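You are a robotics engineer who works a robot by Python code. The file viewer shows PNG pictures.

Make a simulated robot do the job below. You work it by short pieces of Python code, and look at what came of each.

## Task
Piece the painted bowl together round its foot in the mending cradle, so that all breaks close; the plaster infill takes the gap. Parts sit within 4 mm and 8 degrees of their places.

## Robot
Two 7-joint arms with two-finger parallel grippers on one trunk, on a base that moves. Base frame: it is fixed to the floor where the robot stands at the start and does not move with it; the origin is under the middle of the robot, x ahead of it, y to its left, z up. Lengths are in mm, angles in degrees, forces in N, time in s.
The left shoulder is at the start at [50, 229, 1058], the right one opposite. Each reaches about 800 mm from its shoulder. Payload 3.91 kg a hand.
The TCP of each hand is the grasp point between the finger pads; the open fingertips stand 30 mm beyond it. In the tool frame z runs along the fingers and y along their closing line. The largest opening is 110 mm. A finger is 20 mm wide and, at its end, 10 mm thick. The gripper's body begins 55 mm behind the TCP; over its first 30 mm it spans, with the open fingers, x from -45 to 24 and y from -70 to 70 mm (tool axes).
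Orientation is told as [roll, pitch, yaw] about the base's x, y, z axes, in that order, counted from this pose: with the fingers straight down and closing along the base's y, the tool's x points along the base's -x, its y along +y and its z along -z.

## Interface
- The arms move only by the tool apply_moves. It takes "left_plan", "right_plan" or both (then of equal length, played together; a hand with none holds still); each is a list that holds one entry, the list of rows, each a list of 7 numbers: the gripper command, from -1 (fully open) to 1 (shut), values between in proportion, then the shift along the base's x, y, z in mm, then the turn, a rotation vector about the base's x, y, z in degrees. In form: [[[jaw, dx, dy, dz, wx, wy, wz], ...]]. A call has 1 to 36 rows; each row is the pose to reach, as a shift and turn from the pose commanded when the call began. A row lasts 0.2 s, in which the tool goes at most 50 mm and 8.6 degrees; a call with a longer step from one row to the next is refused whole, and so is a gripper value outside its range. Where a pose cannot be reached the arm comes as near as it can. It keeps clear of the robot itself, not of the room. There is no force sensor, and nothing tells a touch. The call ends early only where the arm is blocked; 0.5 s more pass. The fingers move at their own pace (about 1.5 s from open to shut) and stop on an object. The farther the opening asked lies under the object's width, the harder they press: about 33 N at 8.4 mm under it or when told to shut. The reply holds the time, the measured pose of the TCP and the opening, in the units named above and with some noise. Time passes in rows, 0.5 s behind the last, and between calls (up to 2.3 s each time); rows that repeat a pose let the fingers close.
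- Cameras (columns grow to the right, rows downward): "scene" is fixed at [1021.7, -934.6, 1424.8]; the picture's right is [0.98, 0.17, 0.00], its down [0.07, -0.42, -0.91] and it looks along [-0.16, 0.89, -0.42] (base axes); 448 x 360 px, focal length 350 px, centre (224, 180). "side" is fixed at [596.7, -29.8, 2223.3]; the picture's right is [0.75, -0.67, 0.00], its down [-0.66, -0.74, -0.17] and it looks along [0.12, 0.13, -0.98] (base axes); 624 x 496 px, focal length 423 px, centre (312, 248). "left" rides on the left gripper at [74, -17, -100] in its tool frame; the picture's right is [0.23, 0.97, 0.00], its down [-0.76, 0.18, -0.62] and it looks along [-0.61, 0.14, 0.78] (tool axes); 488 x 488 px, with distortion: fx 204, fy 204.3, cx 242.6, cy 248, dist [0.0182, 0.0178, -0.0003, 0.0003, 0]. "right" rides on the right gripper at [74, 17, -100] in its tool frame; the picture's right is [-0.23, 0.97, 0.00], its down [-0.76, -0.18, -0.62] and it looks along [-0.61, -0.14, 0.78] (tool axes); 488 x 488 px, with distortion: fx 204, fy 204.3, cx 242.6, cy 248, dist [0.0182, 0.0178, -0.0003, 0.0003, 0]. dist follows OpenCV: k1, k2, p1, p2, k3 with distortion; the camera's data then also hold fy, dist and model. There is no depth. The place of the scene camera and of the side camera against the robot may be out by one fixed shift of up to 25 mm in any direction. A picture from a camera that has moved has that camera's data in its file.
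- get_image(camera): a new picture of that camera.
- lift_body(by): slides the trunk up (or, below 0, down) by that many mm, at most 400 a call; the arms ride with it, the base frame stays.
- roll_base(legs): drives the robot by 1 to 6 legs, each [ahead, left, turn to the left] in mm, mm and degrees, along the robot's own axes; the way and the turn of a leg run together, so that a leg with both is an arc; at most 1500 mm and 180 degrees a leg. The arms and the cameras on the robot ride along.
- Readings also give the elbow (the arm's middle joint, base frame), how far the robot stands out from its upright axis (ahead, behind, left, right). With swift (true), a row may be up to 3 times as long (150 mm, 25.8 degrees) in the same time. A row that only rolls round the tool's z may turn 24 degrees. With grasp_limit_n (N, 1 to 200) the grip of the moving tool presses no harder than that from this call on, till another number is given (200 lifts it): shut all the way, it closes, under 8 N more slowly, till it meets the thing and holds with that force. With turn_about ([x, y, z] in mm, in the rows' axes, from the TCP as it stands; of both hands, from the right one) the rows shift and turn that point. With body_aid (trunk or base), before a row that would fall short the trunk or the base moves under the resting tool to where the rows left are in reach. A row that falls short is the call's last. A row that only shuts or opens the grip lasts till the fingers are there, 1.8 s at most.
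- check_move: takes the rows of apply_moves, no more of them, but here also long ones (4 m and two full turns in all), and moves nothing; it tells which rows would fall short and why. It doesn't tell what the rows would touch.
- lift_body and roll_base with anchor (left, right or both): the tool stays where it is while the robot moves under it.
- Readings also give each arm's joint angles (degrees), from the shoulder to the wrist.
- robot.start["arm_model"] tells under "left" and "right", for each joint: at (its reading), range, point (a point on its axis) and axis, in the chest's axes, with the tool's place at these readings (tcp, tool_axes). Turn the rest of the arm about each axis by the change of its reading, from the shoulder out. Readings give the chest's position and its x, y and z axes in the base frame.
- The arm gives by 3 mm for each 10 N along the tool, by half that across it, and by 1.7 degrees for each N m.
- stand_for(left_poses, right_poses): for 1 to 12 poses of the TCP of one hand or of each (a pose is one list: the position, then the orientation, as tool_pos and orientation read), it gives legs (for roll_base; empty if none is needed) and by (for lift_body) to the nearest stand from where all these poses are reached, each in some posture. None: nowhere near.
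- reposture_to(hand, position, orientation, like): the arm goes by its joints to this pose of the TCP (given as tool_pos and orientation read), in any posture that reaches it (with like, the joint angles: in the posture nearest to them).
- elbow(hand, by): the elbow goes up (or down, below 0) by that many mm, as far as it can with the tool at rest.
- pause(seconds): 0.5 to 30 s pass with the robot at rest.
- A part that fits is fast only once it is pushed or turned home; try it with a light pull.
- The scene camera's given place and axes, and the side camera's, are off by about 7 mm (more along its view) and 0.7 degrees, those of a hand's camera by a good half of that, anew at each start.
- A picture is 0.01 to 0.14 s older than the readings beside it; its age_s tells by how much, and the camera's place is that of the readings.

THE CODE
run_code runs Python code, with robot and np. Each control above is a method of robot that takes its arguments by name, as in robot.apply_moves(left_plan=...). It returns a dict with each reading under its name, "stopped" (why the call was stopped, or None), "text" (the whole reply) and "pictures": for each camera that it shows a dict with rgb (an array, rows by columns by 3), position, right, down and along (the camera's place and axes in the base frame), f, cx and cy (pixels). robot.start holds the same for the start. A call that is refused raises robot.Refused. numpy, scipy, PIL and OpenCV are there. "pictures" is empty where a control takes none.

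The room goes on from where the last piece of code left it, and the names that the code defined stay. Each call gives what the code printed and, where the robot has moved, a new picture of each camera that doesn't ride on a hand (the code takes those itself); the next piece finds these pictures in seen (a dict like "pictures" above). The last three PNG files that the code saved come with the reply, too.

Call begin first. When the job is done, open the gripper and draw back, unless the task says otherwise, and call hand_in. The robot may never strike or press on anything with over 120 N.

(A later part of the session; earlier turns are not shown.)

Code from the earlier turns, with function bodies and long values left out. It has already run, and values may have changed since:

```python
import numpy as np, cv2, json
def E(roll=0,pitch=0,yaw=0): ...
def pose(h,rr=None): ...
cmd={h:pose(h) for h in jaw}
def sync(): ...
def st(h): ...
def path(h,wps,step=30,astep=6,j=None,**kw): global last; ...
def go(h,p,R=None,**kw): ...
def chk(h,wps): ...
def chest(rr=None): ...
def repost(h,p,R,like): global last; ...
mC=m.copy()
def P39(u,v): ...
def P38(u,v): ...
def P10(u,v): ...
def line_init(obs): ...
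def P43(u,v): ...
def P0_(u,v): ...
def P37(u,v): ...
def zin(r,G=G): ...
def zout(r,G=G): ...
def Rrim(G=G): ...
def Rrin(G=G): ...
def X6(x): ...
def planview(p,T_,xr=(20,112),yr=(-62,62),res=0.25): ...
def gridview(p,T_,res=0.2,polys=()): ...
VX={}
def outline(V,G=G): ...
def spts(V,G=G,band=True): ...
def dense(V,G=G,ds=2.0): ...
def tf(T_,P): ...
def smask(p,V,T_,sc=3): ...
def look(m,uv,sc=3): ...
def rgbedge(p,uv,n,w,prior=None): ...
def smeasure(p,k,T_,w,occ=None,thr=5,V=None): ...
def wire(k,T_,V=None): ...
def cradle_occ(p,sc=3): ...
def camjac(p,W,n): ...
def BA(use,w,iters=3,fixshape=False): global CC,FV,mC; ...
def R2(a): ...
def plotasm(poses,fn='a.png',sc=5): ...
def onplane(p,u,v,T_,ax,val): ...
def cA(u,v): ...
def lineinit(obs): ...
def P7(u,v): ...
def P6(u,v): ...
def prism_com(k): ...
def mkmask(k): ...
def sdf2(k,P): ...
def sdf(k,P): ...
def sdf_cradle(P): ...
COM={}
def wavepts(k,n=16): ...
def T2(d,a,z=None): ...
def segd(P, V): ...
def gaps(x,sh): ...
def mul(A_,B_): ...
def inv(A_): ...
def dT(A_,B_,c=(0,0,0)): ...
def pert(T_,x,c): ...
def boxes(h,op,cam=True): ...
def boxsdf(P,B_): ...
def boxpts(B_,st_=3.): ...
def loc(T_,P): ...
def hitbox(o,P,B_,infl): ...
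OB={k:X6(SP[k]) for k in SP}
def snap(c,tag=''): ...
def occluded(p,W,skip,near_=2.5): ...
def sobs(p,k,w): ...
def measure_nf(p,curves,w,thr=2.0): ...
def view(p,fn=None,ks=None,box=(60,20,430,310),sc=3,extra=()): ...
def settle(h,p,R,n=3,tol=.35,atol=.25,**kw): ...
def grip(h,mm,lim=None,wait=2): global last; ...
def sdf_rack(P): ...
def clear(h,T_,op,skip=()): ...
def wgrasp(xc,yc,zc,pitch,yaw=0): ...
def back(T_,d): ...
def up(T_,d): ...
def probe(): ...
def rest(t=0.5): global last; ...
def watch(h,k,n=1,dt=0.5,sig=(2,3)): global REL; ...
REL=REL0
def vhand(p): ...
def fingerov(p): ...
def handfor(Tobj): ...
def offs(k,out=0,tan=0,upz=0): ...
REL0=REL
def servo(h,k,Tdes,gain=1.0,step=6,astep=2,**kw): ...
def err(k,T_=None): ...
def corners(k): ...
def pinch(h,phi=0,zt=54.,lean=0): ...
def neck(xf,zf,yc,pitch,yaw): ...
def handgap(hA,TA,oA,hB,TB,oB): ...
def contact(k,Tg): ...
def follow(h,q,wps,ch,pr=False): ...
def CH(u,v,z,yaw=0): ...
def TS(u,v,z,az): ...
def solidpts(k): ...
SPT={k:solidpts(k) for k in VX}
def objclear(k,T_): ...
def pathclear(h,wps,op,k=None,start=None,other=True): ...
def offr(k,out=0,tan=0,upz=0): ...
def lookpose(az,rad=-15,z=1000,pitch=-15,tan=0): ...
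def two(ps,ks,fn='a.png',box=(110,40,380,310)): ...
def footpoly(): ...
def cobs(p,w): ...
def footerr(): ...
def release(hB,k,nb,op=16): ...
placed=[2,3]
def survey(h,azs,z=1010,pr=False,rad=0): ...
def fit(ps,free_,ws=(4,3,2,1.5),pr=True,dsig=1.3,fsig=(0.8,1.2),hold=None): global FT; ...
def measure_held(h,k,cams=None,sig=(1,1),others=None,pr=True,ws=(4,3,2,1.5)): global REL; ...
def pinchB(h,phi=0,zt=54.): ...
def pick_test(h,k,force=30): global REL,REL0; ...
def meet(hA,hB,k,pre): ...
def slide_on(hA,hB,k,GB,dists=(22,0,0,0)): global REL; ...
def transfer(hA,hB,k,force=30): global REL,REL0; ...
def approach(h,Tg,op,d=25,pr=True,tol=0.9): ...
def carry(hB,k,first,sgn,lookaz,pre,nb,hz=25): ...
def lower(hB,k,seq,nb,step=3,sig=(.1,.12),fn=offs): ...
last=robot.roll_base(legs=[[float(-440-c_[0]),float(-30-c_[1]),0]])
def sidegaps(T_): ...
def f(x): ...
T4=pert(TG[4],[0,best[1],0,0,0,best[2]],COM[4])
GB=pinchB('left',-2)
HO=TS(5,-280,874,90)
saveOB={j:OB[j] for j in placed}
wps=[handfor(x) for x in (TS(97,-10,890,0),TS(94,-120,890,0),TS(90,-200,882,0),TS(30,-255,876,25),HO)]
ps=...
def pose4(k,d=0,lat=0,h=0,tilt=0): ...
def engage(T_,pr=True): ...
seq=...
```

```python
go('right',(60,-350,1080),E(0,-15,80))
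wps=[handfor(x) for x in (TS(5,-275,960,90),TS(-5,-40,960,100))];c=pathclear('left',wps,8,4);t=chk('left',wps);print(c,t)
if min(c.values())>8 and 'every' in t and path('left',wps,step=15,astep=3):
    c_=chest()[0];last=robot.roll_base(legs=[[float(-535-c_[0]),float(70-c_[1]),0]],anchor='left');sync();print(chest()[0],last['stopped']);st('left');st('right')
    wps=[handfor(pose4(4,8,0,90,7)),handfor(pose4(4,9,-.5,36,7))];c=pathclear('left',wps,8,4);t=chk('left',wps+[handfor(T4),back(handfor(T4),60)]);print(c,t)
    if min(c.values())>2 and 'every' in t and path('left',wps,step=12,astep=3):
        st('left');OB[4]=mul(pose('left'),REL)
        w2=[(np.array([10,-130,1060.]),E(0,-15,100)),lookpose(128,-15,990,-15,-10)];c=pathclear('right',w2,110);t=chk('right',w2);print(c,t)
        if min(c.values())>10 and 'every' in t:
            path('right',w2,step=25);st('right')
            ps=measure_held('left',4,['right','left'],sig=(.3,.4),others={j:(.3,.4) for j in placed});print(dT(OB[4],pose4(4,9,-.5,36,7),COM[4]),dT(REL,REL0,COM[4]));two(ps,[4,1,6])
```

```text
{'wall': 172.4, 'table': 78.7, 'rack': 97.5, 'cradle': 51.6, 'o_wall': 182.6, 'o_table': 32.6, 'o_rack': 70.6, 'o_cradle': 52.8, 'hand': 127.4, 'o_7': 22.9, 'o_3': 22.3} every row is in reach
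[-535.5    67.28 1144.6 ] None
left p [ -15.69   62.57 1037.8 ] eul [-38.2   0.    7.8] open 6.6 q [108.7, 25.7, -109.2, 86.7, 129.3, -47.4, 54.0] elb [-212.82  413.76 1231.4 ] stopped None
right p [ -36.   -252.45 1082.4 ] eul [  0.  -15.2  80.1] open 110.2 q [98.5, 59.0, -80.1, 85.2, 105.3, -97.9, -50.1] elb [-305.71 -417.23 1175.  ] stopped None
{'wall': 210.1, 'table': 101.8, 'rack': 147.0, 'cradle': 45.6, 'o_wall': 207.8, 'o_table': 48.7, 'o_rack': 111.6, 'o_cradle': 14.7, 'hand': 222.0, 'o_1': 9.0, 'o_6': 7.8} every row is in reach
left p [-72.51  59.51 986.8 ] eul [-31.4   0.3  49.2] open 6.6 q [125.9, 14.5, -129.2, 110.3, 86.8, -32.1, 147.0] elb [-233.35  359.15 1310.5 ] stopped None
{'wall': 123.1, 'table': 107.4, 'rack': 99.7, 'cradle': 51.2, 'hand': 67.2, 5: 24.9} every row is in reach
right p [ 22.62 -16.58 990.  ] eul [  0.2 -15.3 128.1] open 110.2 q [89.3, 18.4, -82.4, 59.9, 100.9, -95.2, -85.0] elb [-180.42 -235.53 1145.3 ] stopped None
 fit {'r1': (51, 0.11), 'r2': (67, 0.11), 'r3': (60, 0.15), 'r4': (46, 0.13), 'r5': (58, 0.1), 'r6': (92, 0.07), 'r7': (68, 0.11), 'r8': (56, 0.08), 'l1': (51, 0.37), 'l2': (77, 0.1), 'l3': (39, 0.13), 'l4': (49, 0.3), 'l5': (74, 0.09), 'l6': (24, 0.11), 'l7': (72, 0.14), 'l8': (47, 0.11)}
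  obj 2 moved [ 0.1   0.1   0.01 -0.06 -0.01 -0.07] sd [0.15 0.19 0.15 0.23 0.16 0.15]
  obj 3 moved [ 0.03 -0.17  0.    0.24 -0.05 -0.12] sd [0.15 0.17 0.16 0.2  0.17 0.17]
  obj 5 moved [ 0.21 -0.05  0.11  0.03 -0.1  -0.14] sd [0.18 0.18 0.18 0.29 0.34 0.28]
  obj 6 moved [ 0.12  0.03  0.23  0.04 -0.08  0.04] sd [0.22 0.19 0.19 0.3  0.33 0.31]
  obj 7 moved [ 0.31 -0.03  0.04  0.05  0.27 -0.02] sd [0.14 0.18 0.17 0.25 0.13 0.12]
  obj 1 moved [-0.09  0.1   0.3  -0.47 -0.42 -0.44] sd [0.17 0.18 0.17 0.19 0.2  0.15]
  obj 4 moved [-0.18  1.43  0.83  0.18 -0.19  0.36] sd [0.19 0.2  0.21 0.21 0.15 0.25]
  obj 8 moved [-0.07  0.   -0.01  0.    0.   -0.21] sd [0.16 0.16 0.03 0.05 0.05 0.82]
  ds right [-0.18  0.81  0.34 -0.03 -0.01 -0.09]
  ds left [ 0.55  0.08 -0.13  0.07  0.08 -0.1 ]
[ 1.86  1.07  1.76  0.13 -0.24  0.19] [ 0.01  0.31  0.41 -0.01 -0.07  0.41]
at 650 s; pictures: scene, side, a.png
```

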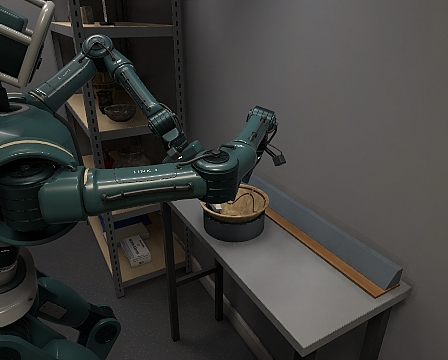

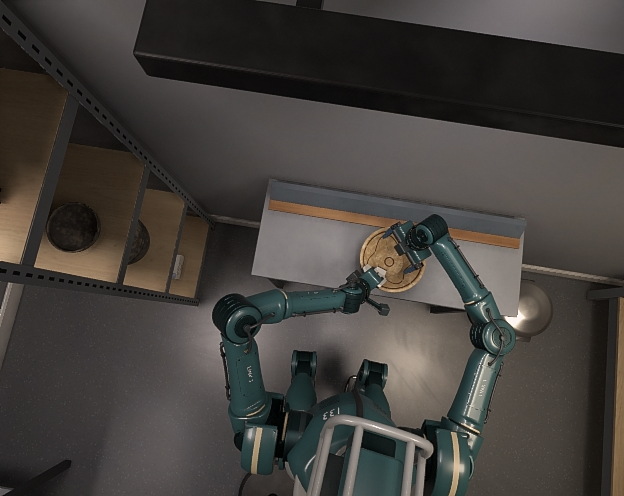

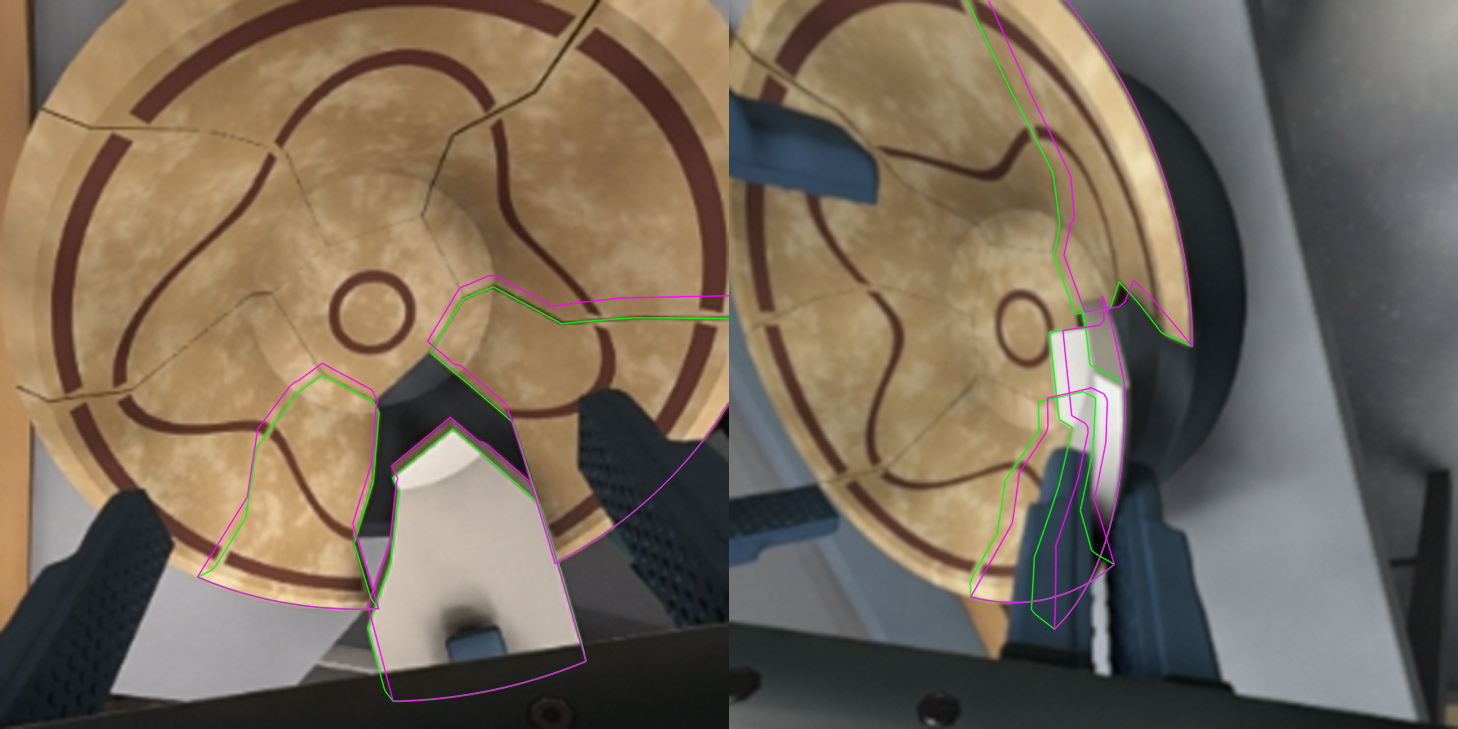

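```python
print(st('left'));print(st('right'))
```

```text
left p [-72.57  59.43 987.  ] eul [-31.4   0.3  49.2] open 6.6 q [125.7, 14.6, -129.0, 110.3, 86.7, -32.3, 147.0] elb [-233.5   360.05 1312.9 ] stopped None
None
right p [ 22.53 -16.37 990.1 ] eul [  0.2 -15.3 128.1] open 110.2 q [89.3, 18.4, -82.3, 59.9, 100.9, -95.2, -85.0] elb [-180.42 -235.53 1145.3 ] stopped None
None
at 650 s; pictures: none, as the robot has not moved
```

```python
ps=lower('left',4,[(9,-.7,28,7),(9,-.7,23,7)],nb=[1,6],step=3,fn=pose4)
print(dT(OB[4],pose4(4,9,-.7,23,7),COM[4]));print(engage(OB[4]))
two(ps,[4,1,6])
```

```text
(9, -0.7, 28, 7) err [ 4.01 -0.49 29.51 -0.05 -6.78  0.94] rel [ 0.07  0.35  0.43 -0.07 -0.09  0.39] foot [ 0.23 -0.16  0.65]
      {1: [-0.51, 0.92, 0.19, -0.9, 0.18, 0.81], 6: [-0.15, -0.23, 0.42, -0.18, 0.24, -0.04]} {'o_1': 5.08, 'o_6': 4.74}
(9, -0.7, 23, 7) err [ 4.12 -1.25 25.39 -0.19 -6.81  0.92] rel [ 0.11  0.35  0.47 -0.13 -0.13  0.36] foot [ 0.25 -0.17  0.73]
      {1: [-0.48, 0.93, 0.14, -0.98, 0.13, 0.83], 6: [-0.19, -0.23, 0.46, -0.16, 0.18, 0.02]} {'o_cradle': 6.93, 'o_1': 3.51, 'o_6': 3.42}
[-0.19 -0.81  0.12 -0.23  0.19  0.13]
{6: 'eng x<47 minlat 4.6 | next x=39 vgap 6.5 lat 2.5', 1: 'free | next x=53 vgap 5.8 lat 2.2', 'foot': 99, 'cradle': 6.9}
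at 653 s; pictures: scene, side, a.png
```

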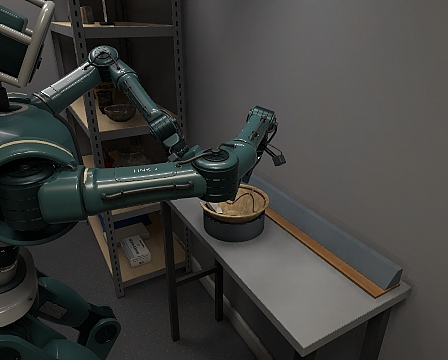

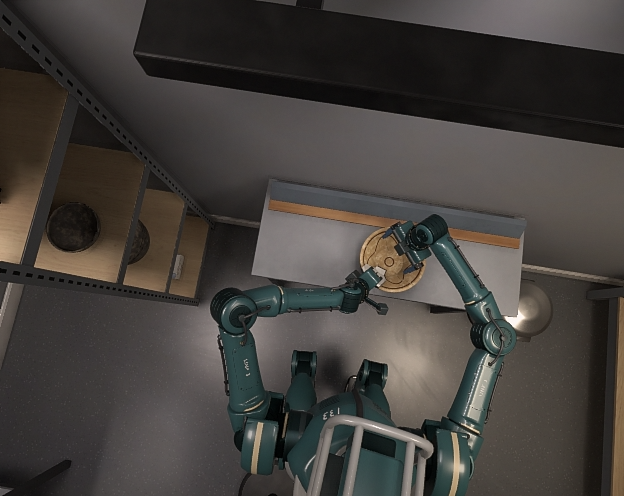

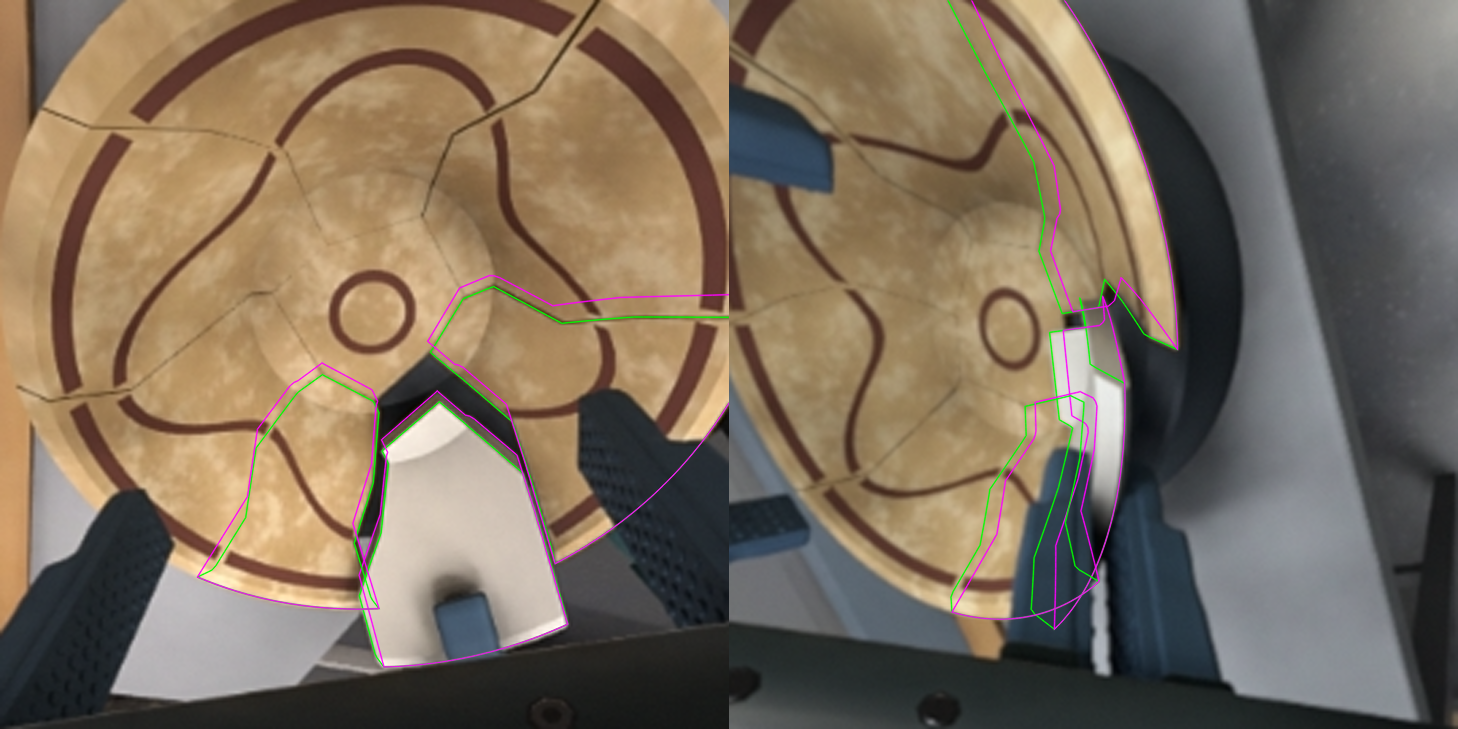

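```python
for o in [(9,-.7,19.5,7),(9,-.6,16,7)]:
    ps=lower('left',4,[o],nb=[1,6],step=2,fn=pose4)
    print('   vs wanted',dT(OB[4],pose4(4,*o),COM[4]));print('   ',engage(OB[4]))
two(ps,[4,1,6])
```

```text
(9, -0.7, 19.5, 7) err [ 5.59 -0.39 21.89  0.16 -7.35  0.59] rel [ 0.14  0.35  0.5  -0.19 -0.14  0.36] foot [ 0.24 -0.19  0.79]
      {1: [-0.51, 0.94, 0.17, -1.02, 0.11, 0.84], 6: [-0.06, -0.16, 0.38, -0.07, 0.17, 0.09]} {'o_cradle': 3.51, 'o_1': 1.16, 'o_6': 1.87}
   vs wanted [ 1.27  0.03 -0.06  0.1  -0.35 -0.22]
    {6: 'eng x<61 minlat 5.6 | next x=67 vgap 2.7 lat 1.9', 1: 'eng x<55 minlat 1.1 | next x=56 vgap 0.2 lat 1.2', 'foot': 99, 'cradle': 3.5}
(9, -0.6, 16, 7) err [ 3.98  0.45 18.82  0.02 -6.97  0.5 ] rel [ 0.19  0.37  0.51 -0.23 -0.17  0.3 ] foot [ 0.27 -0.19  0.89]
      {1: [-0.59, 0.93, 0.28, -1.01, 0.13, 0.77], 6: [-0.05, -0.19, 0.4, -0.04, 0.17, 0.14]} {'o_cradle': 3.29, 'o_1': 0.22, 'o_6': 1.55}
   vs wanted [-0.26  0.79  0.56 -0.04  0.03 -0.3 ]
    {6: 'eng x<62 minlat 4.6 | next x=67 vgap 2.3 lat 2.0', 1: 'eng x<63 minlat 0.2 | next x=64 vgap 0.2 lat 0.4', 'foot': 99, 'cradle': 3.3}
at 656 s; pictures: scene, side, a.png
```

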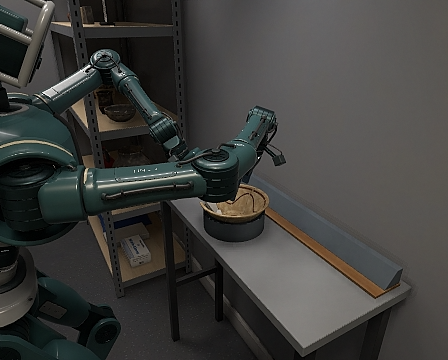

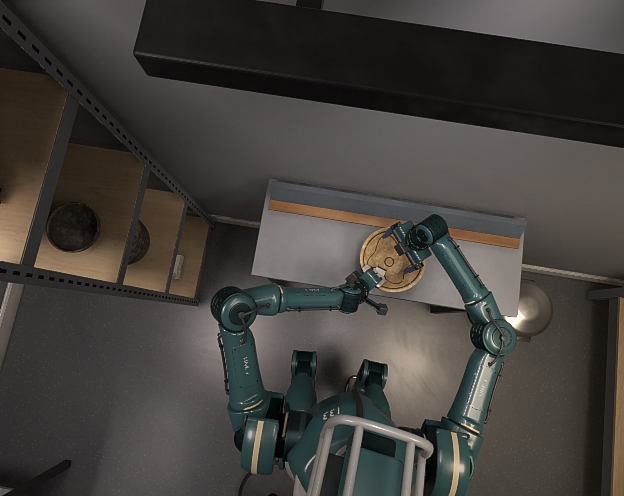

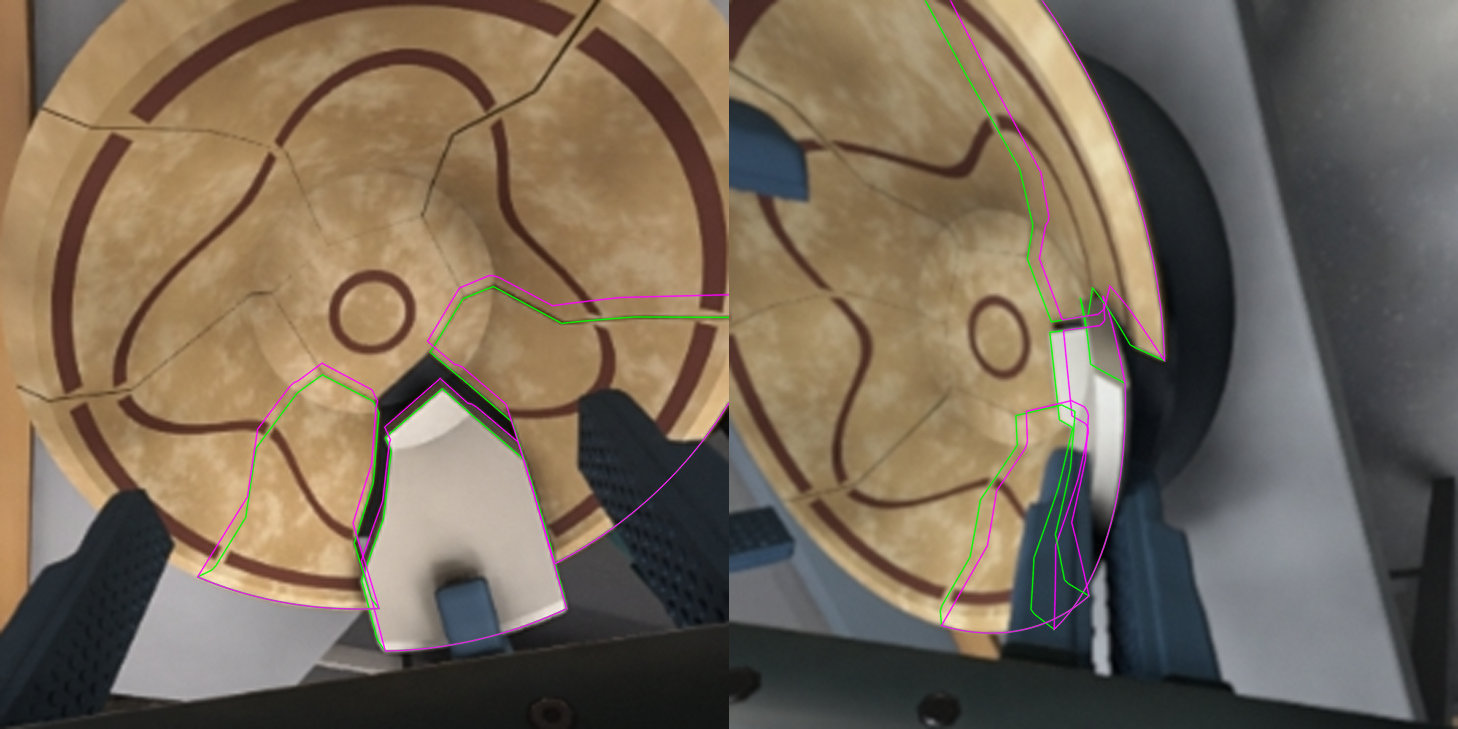

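```python
for o in [(8.5,0.1,14,6.5),(7,.2,12,4.5)]:
    print('plan',engage(pose4(4,*o)))
    ps=lower('left',4,[o],nb=[1,6],step=2,fn=pose4)
    print('   vs wanted',dT(OB[4],pose4(4,*o),COM[4]));print('   ',engage(OB[4]))
two(ps,[4,1,6])
```

```text
plan {6: 'eng x<70 minlat 1.0 | next x=71 vgap 0.1 lat 1.0', 1: 'eng x<73 minlat 0.3 | next x=74 vgap 0.0 lat 0.6', 'foot': 99, 'cradle': 1.8}
(8.5, 0.1, 14, 6.5) err [ 3.64  0.86 15.88 -0.05 -6.51  0.86] rel [ 0.22  0.35  0.52 -0.25 -0.18  0.23] foot [ 0.27 -0.16  0.96]
      {1: [-0.66, 0.96, 0.32, -0.99, 0.22, 0.71], 6: [-0.05, -0.18, 0.44, -0.02, 0.22, 0.22]} {'o_cradle': 2.1, 'o_1': -0.36, 'o_6': 1.5}
   vs wanted [-0.53  0.51 -0.21 -0.09 -0.01  0.07]
    {6: 'eng x<68 minlat 1.5 | next x=69 vgap 0.2 lat 1.5', 1: 'eng x<74 minlat -0.4 | next x=75 vgap 0.2 lat 0.1', 'foot': 99, 'cradle': 2.1}
plan {6: 'eng x<82 minlat 1.1 | next x=37 vgap 0.8 lat 1.8', 1: 'eng x<86 minlat 0.1 | next x=87 vgap 0.6 lat 0.6', 'foot': 99, 'cradle': 1.8}
(7, 0.2, 12, 4.5) err [ 2.45 -0.72 13.11  0.26 -4.42  0.82] rel [ 0.21  0.32  0.57 -0.24 -0.21  0.23] foot [ 0.25 -0.18  1.1 ]
      {1: [-0.62, 0.97, 0.29, -0.91, 0.28, 0.73], 6: [-0.06, -0.2, 0.43, 0.02, 0.14, 0.2]} {'o_cradle': 2.62, 'o_1': 1.32, 'o_6': -0.28}
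   vs wanted [-1.61 -1.15 -0.3   0.23  0.08  0.01]
    {6: 'eng x<82 minlat -0.3 | next x=83 vgap 0.4 lat -0.3', 1: 'eng x<77 minlat 1.3 | next x=78 vgap 0.1 lat 1.9', 'foot': 99, 'cradle': 2.6}
at 659 s; pictures: scene, side, a.png
```

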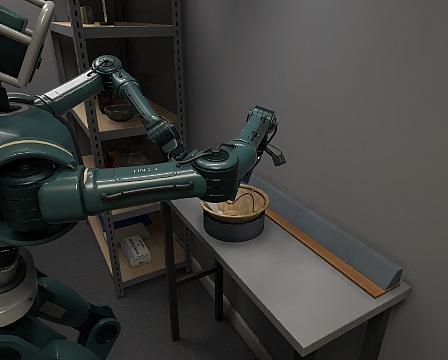

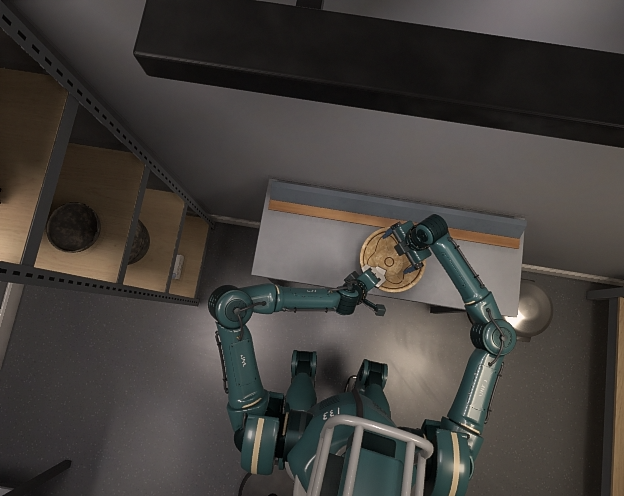

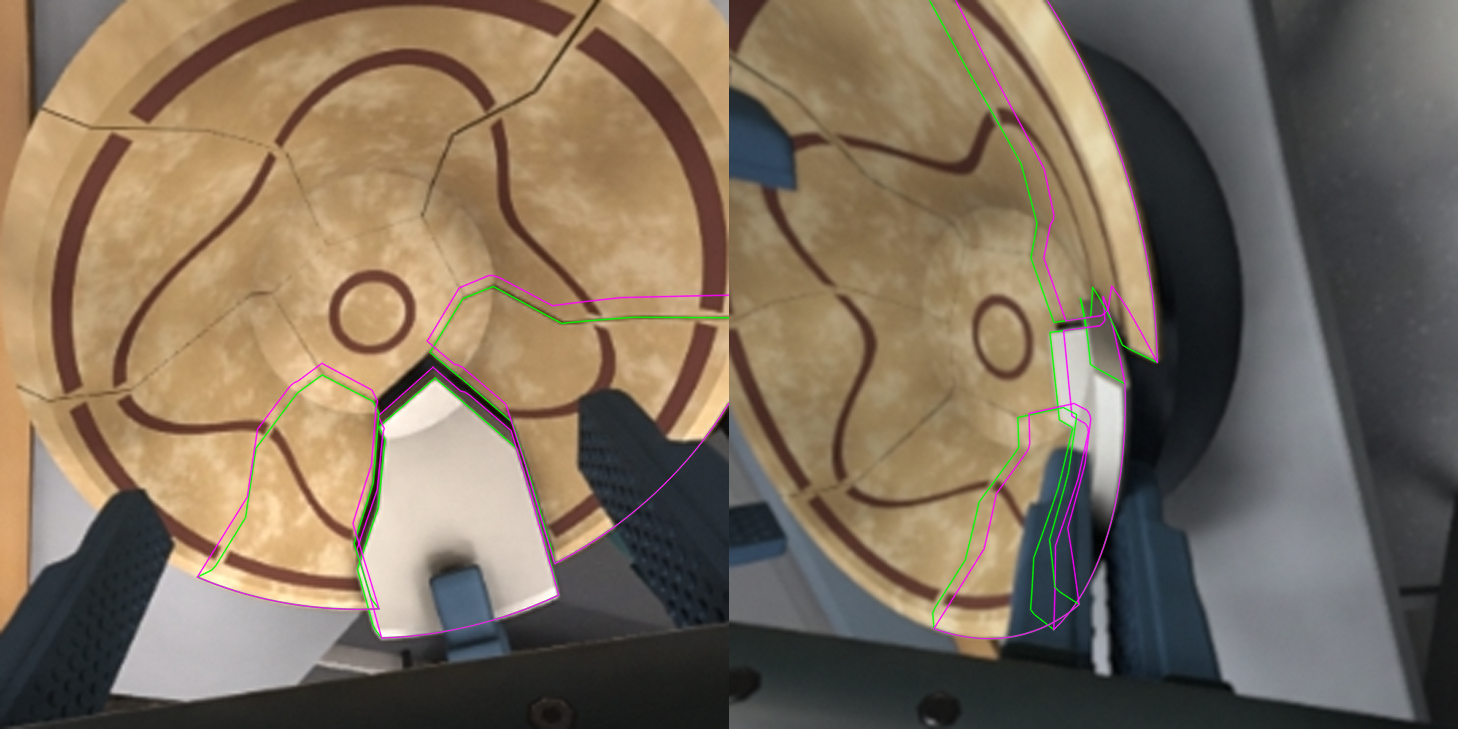

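```python
for o in [(5.5,0.1,9.5,2.5),(3.5,0,6,1)]:
    print('plan',engage(pose4(4,*o)))
    ps=lower('left',4,[o],nb=[1,6],step=2,fn=pose4)
    print('   vs wanted',dT(OB[4],pose4(4,*o),COM[4]));print('   ',engage(OB[4]))
two(ps,[4,1,6])
```

```text
plan {6: 'eng x<85 minlat 1.0 | next x=37 vgap 0.6 lat 0.8', 1: 'eng x<89 minlat 0.2 | next x=36 vgap 0.0 lat 2.5', 'foot': 5.5, 'cradle': 1.4}
(5.5, 0.1, 9.5, 2.5) err [ 4.65 -0.15 11.21 -0.04 -2.87  0.89] rel [ 0.2   0.3   0.59 -0.23 -0.24  0.22] foot [ 0.22 -0.2   1.2 ]
      {1: [-0.64, 1.09, 0.44, -0.9, 0.19, 0.7], 6: [-0.06, -0.24, 0.44, 0.05, 0.17, 0.13]} {'o_cradle': 0.96, 'o_1': 0.86, 'o_6': 0.5}
   vs wanted [ 0.82 -0.52  0.79 -0.06 -0.37  0.09]
    {6: 'eng x<84 minlat 0.6 | next x=36 vgap 0.8 lat 0.4', 1: 'eng x<88 minlat 0.9 | next x=89 vgap 0.2 lat 1.2', 'foot': 99, 'cradle': 1.0}
plan {6: 'eng x<88 minlat 0.3 | next x=89 vgap 0.3 lat 1.1', 1: 'eng x<93 minlat 0.4 | next x=94 vgap 0.7 lat 0.9', 'foot': 3.3, 'cradle': 0.8}
(3.5, 0, 6, 1) err [ 2.96  0.66  6.7   0.09 -0.95  0.95] rel [ 0.2   0.28  0.67 -0.2  -0.23  0.24] foot [ 0.26 -0.2   1.24]
      {1: [-0.77, 1.1, 0.53, -0.69, -0.0, 0.69], 6: [-0.12, -0.29, 0.47, 0.0, 0.33, 0.07]} {'o_cradle': 1.02, 'o_1': -0.14, 'o_6': 0.64}
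   vs wanted [0.12 0.42 0.33 0.09 0.05 0.15]
    {6: 'eng x<88 minlat 0.6 | next x=89 vgap 0.6 lat 1.5', 1: 'eng x<93 minlat -0.1 | next x=94 vgap 1.2 lat 0.1', 'foot': 3.5, 'cradle': 1.0}
at 662 s; pictures: scene, side, a.png
```

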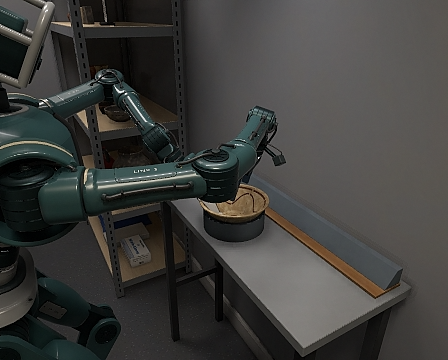

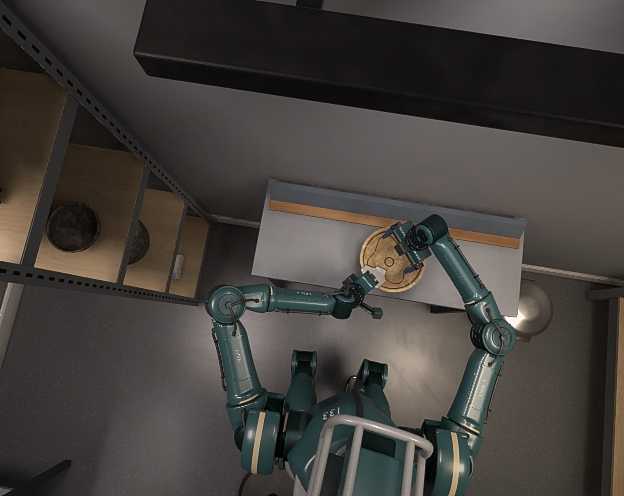

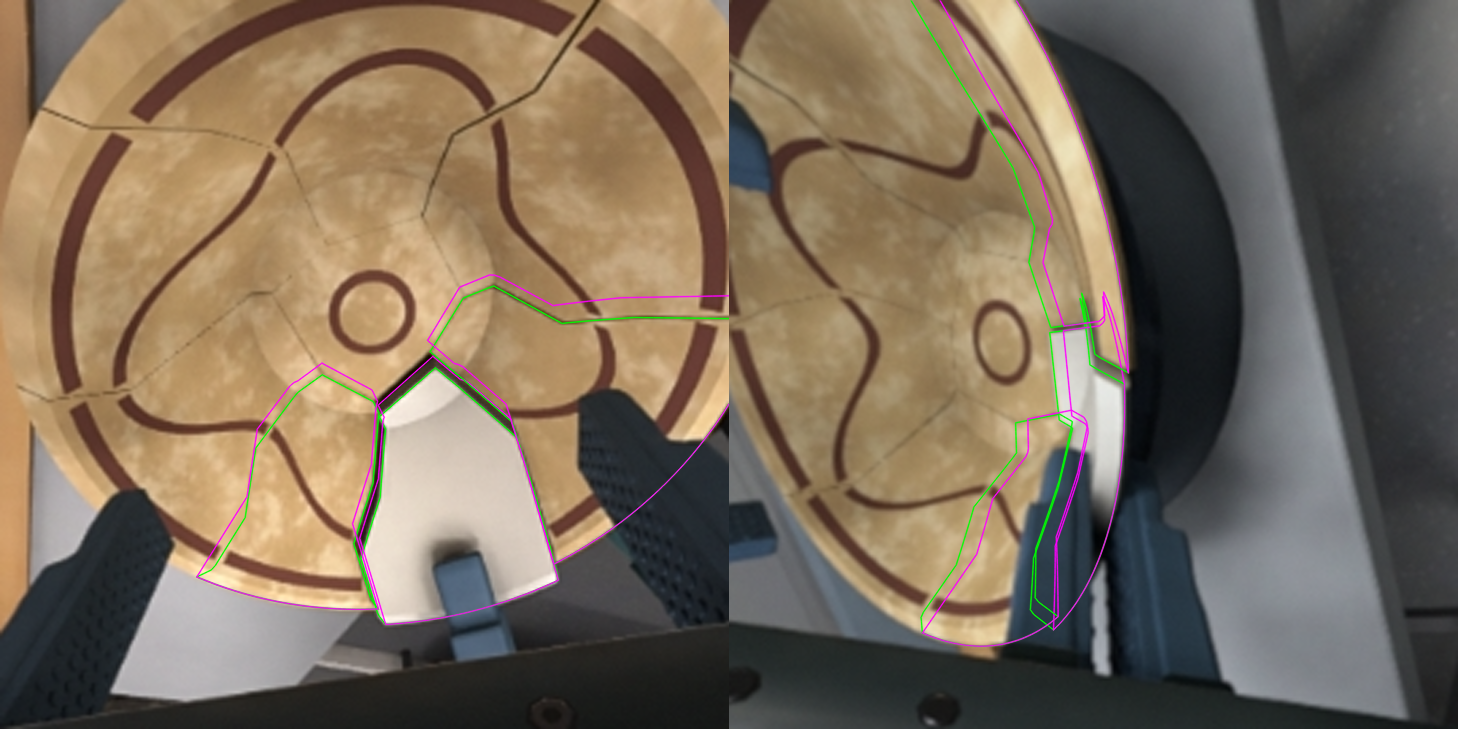

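```python
for o in [(1.8,0,3.3,0.2),(0.5,0,1.2,0)]:
    ps=lower('left',4,[o],nb=[1,6],step=1.5,fn=pose4)
    print('   vs wanted',dT(OB[4],pose4(4,*o),COM[4]));print('   ',engage(OB[4]))
two(ps,[4,1,6])
```

```text
(1.8, 0, 3.3, 0.2) err [ 1.43  0.59  3.51 -0.08 -0.2   0.72] rel [ 0.22  0.26  0.73 -0.16 -0.22  0.24] foot [ 0.25 -0.21  1.24]
      {1: [-0.81, 1.13, 0.61, -0.53, -0.05, 0.8], 6: [-0.14, -0.27, 0.46, 0.02, 0.4, 0.07]} {'o_cradle': 0.81, 'o_1': 0.1, 'o_6': 0.5}
   vs wanted [-0.23  0.37  0.14 -0.08 -0.   -0.08]
    {6: 'eng x<91 minlat 0.5 | next x=92 vgap 0.9 lat 1.5', 1: 'eng x<95 minlat 0.1 | next x=96 vgap 0.0 lat 0.4', 'foot': 1.6, 'cradle': 0.8}
(0.5, 0, 1.2, 0) err [ 0.09  0.48  1.85 -0.02 -0.05  0.48] rel [ 0.25  0.27  0.77 -0.15 -0.22  0.23] foot [ 0.26 -0.23  1.24]
      {1: [-0.83, 1.16, 0.64, -0.47, -0.04, 0.85], 6: [-0.16, -0.3, 0.48, 0.03, 0.46, 0.08]} {'o_cradle': 0.86, 'o_1': 0.14, 'o_6': 0.42}
   vs wanted [-0.41  0.28  0.65 -0.02 -0.05 -0.32]
    {6: 'eng x<92 minlat 0.4 | next x=93 vgap 0.4 lat 1.2', 1: 'eng x<97 minlat 0.1', 'foot': 0.3, 'cradle': 0.9}
at 665 s; pictures: scene, side, a.png
```

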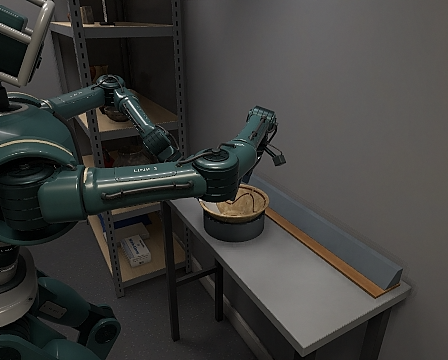

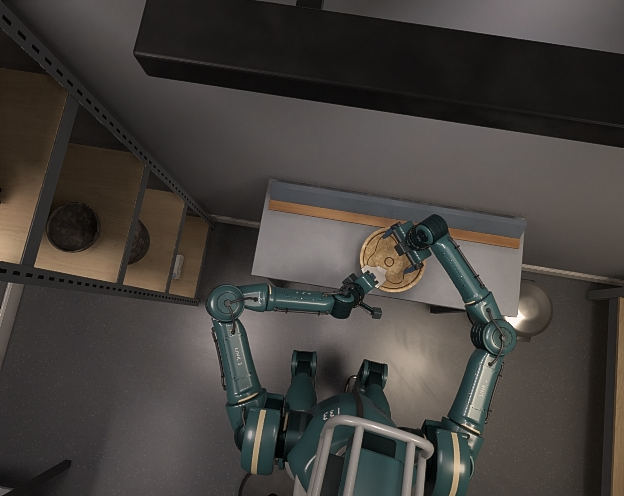

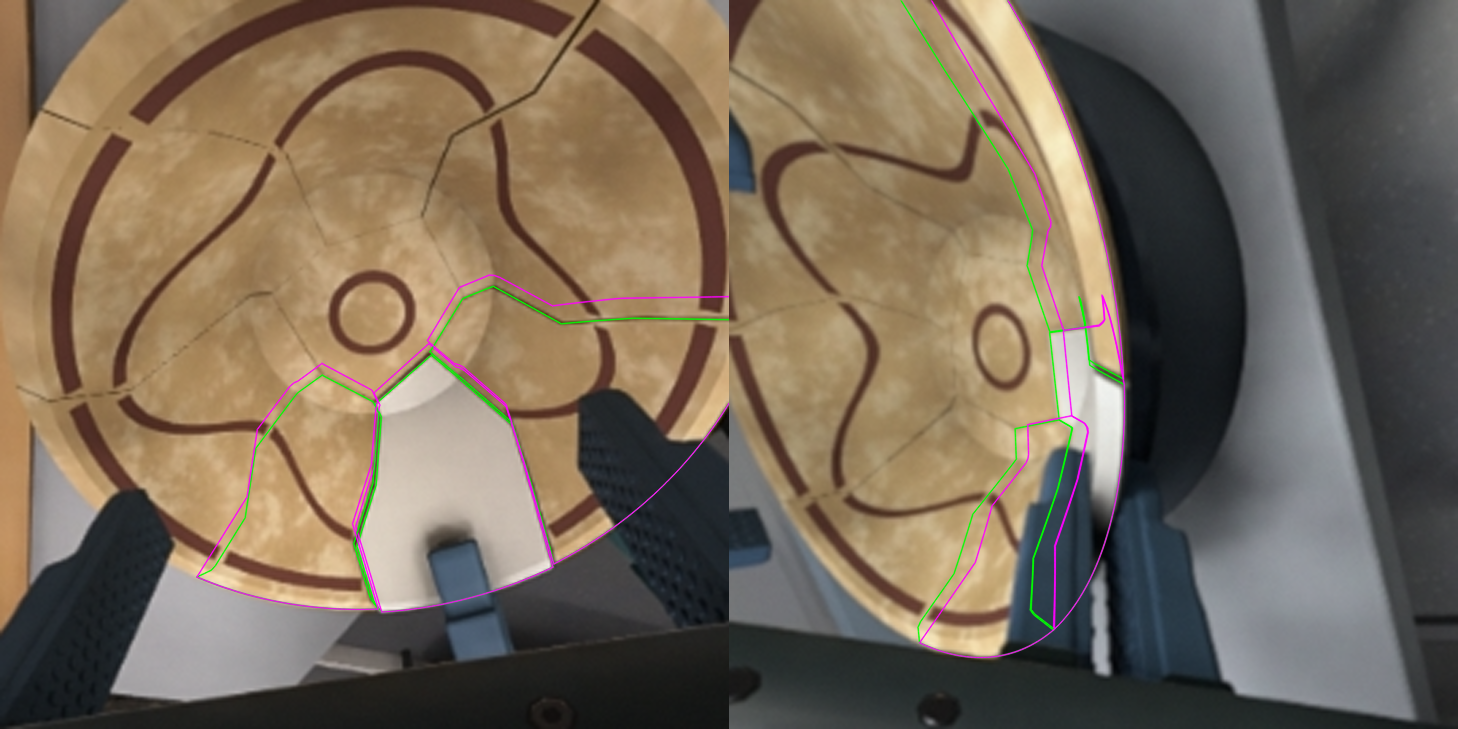

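```python
ps=lower('left',4,[(0.3,0,0.8,0)],nb=[1,6],step=1.5,fn=pose4)
print(engage(OB[4]))
e=err(4)
if np.abs(e[:3]).max()<2.2:
    ps=release('left',4,[1,6]);placed.append(4)
two(ps,[4,1,6])
```

```text
(0.3, 0, 0.8, 0) err [-0.01  0.48  1.66 -0.16  0.41  0.75] rel [ 0.27  0.27  0.8  -0.13 -0.22  0.22] foot [ 0.29 -0.24  1.24]
      {1: [-0.87, 1.17, 0.66, -0.42, -0.02, 0.84], 6: [-0.15, -0.32, 0.44, 0.04, 0.49, 0.09]} {'o_cradle': 0.75, 'o_1': 0.14, 'o_6': 0.22}
{6: 'eng x<92 minlat 0.2 | next x=93 vgap 0.1 lat 1.4', 1: 'eng x<97 minlat 0.2', 'foot': -0.1, 'cradle': 0.8}
open 15.6
4 [-0.84  0.05  1.45  0.17  0.95  0.19]
1 [-0.81  1.13  0.64 -0.24 -0.02  1.02]
6 [-0.21 -0.33  0.42  0.11  0.28  0.05]
foot [ 0.27 -0.25  1.24]
at 670 s; pictures: scene, side, a.png
```

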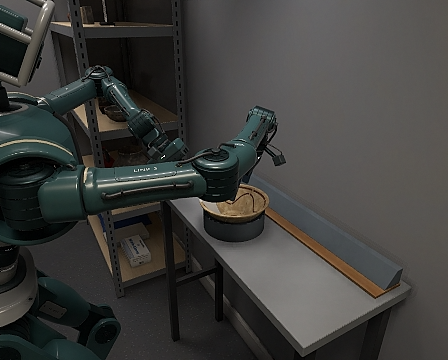

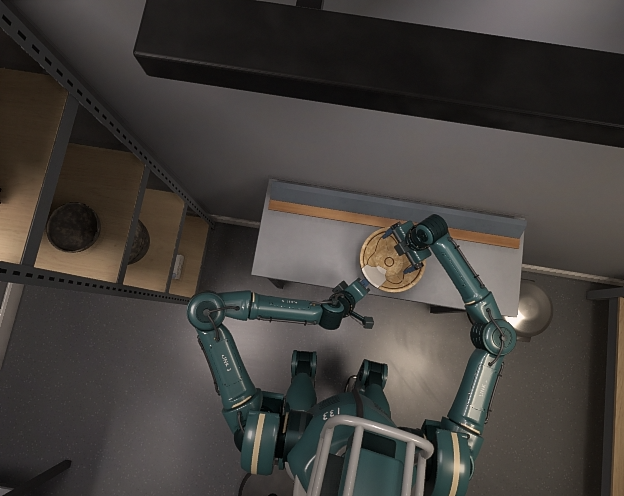

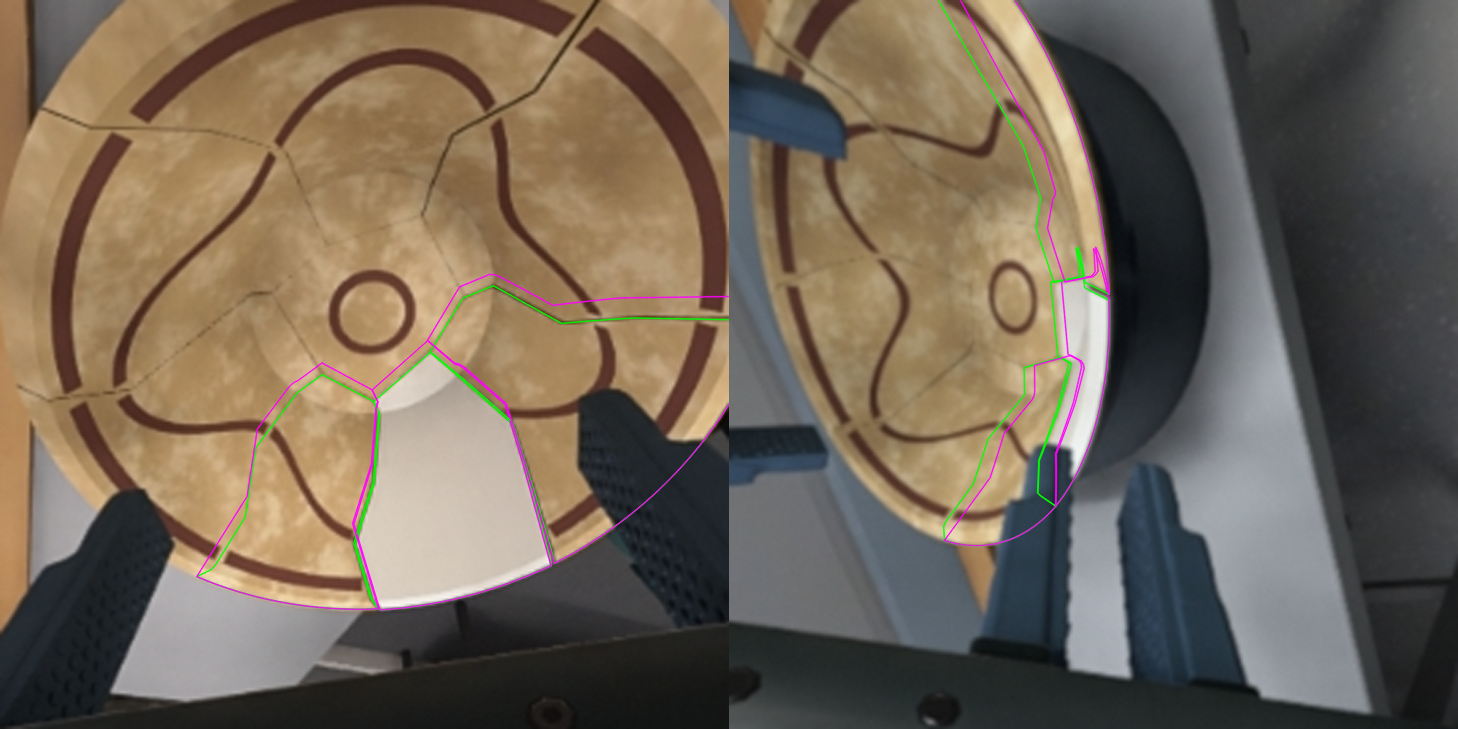

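```python
st('left')
pL,RL=cmd['left']
print(pL)
wps=[(pL+np.array([-20,40,40.]),RL),(np.array([-130,250,1090.]),RL)]
print(chk('left',wps))
for az in [170,150,141,100,80,60,30]:
    print(az,chk('right',[lookpose(az,0,1010,-8,0)]))
```

```text
left p [-102.4    85.19  992.6 ] eul [-38.7  -0.1  49.6] open 15.6 q [106.7, 32.9, -108.7, 123.6, 61.2, -51.5, 153.5] elb [-227.08  449.75 1217.3 ] stopped None
[-101.9    84.67  989.99]
every row is in reach
170 every row is in reach
150 every row is in reach
141 every row is in reach
100 every row is in reach
80 every row is in reach
60 every row is in reach
30 every row is in reach
at 670 s; pictures: scene, side
```

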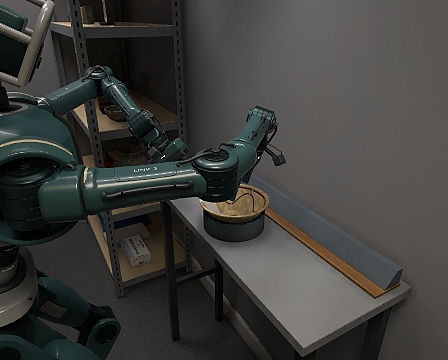

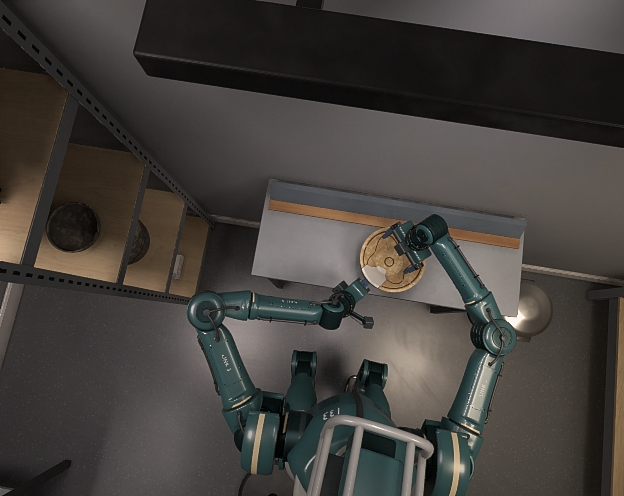

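```python
path('left',[(pL+np.array([-20,40,40.]),RL),(np.array([-130,230,1080.]),RL)],step=20,astep=4);rest();st('left')
ps=survey('right',[155,125,90,55])
st('right')
from PIL import Image
ims=[Image.fromarray(p['rgb']).resize((900,900),Image.LANCZOS) for p in ps]
W=Image.new('RGB',(1800,1800))
for i,im in enumerate(ims): W.paste(im,((i%2)*900,(i//2)*900))
W.save('s.png')
```

```text
left p [-129.24  231.85 1081.2 ] eul [-38.8   0.1  49.4] open 15.6 q [123.2, 65.9, -106.9, 133.0, 90.9, -56.1, 119.8] elb [-364.51  573.41 1214.6 ] stopped None
2 [-0.36  0.1   0.37 -0.32  0.33  0.68] toe [-0.57 -0.55  0.58] rim [-0.21  0.63  0.18]
3 [-0.2   0.56  0.34 -0.01  0.32  0.81] toe [-0.37 -0.02  0.56] rim [-0.14  0.83  0.23]
5 [-0.11  0.11  0.34 -0.17  0.04 -0.15] toe [-0.14  0.11  0.37] rim [-0.1   0.16  0.34]
6 [ 0.06 -0.09  0.06  0.03  0.45 -0.07] toe [-0.23 -0.02  0.35] rim [ 0.32 -0.14 -0.13]
7 [ 0.1   0.49 -0.06  0.25  0.64  0.63] toe [-0.29  0.24  0.34] rim [ 0.41  0.61 -0.3 ]
1 [-0.01  0.42 -0.3  -0.13  1.18  0.96] toe [-0.85 -0.38  0.57] rim [ 0.63  0.74 -0.61]
4 [-1.53  0.1   2.05  0.28  2.35  0.34] toe [-3.03  0.04  3.65] rim [-0.14  0.1   0.92]
foot [ 0.07 -0.23  1.24]
right p [   5.27  -11.21 1009.5 ] eul [ 0.1 -8.1 55.1] open 110.2 q [95.0, 24.3, -87.5, 79.5, 93.7, -87.3, 0.7] elb [-193.68 -267.49 1166.9 ] stopped None
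at 681 s; pictures: scene, side, s.png
```

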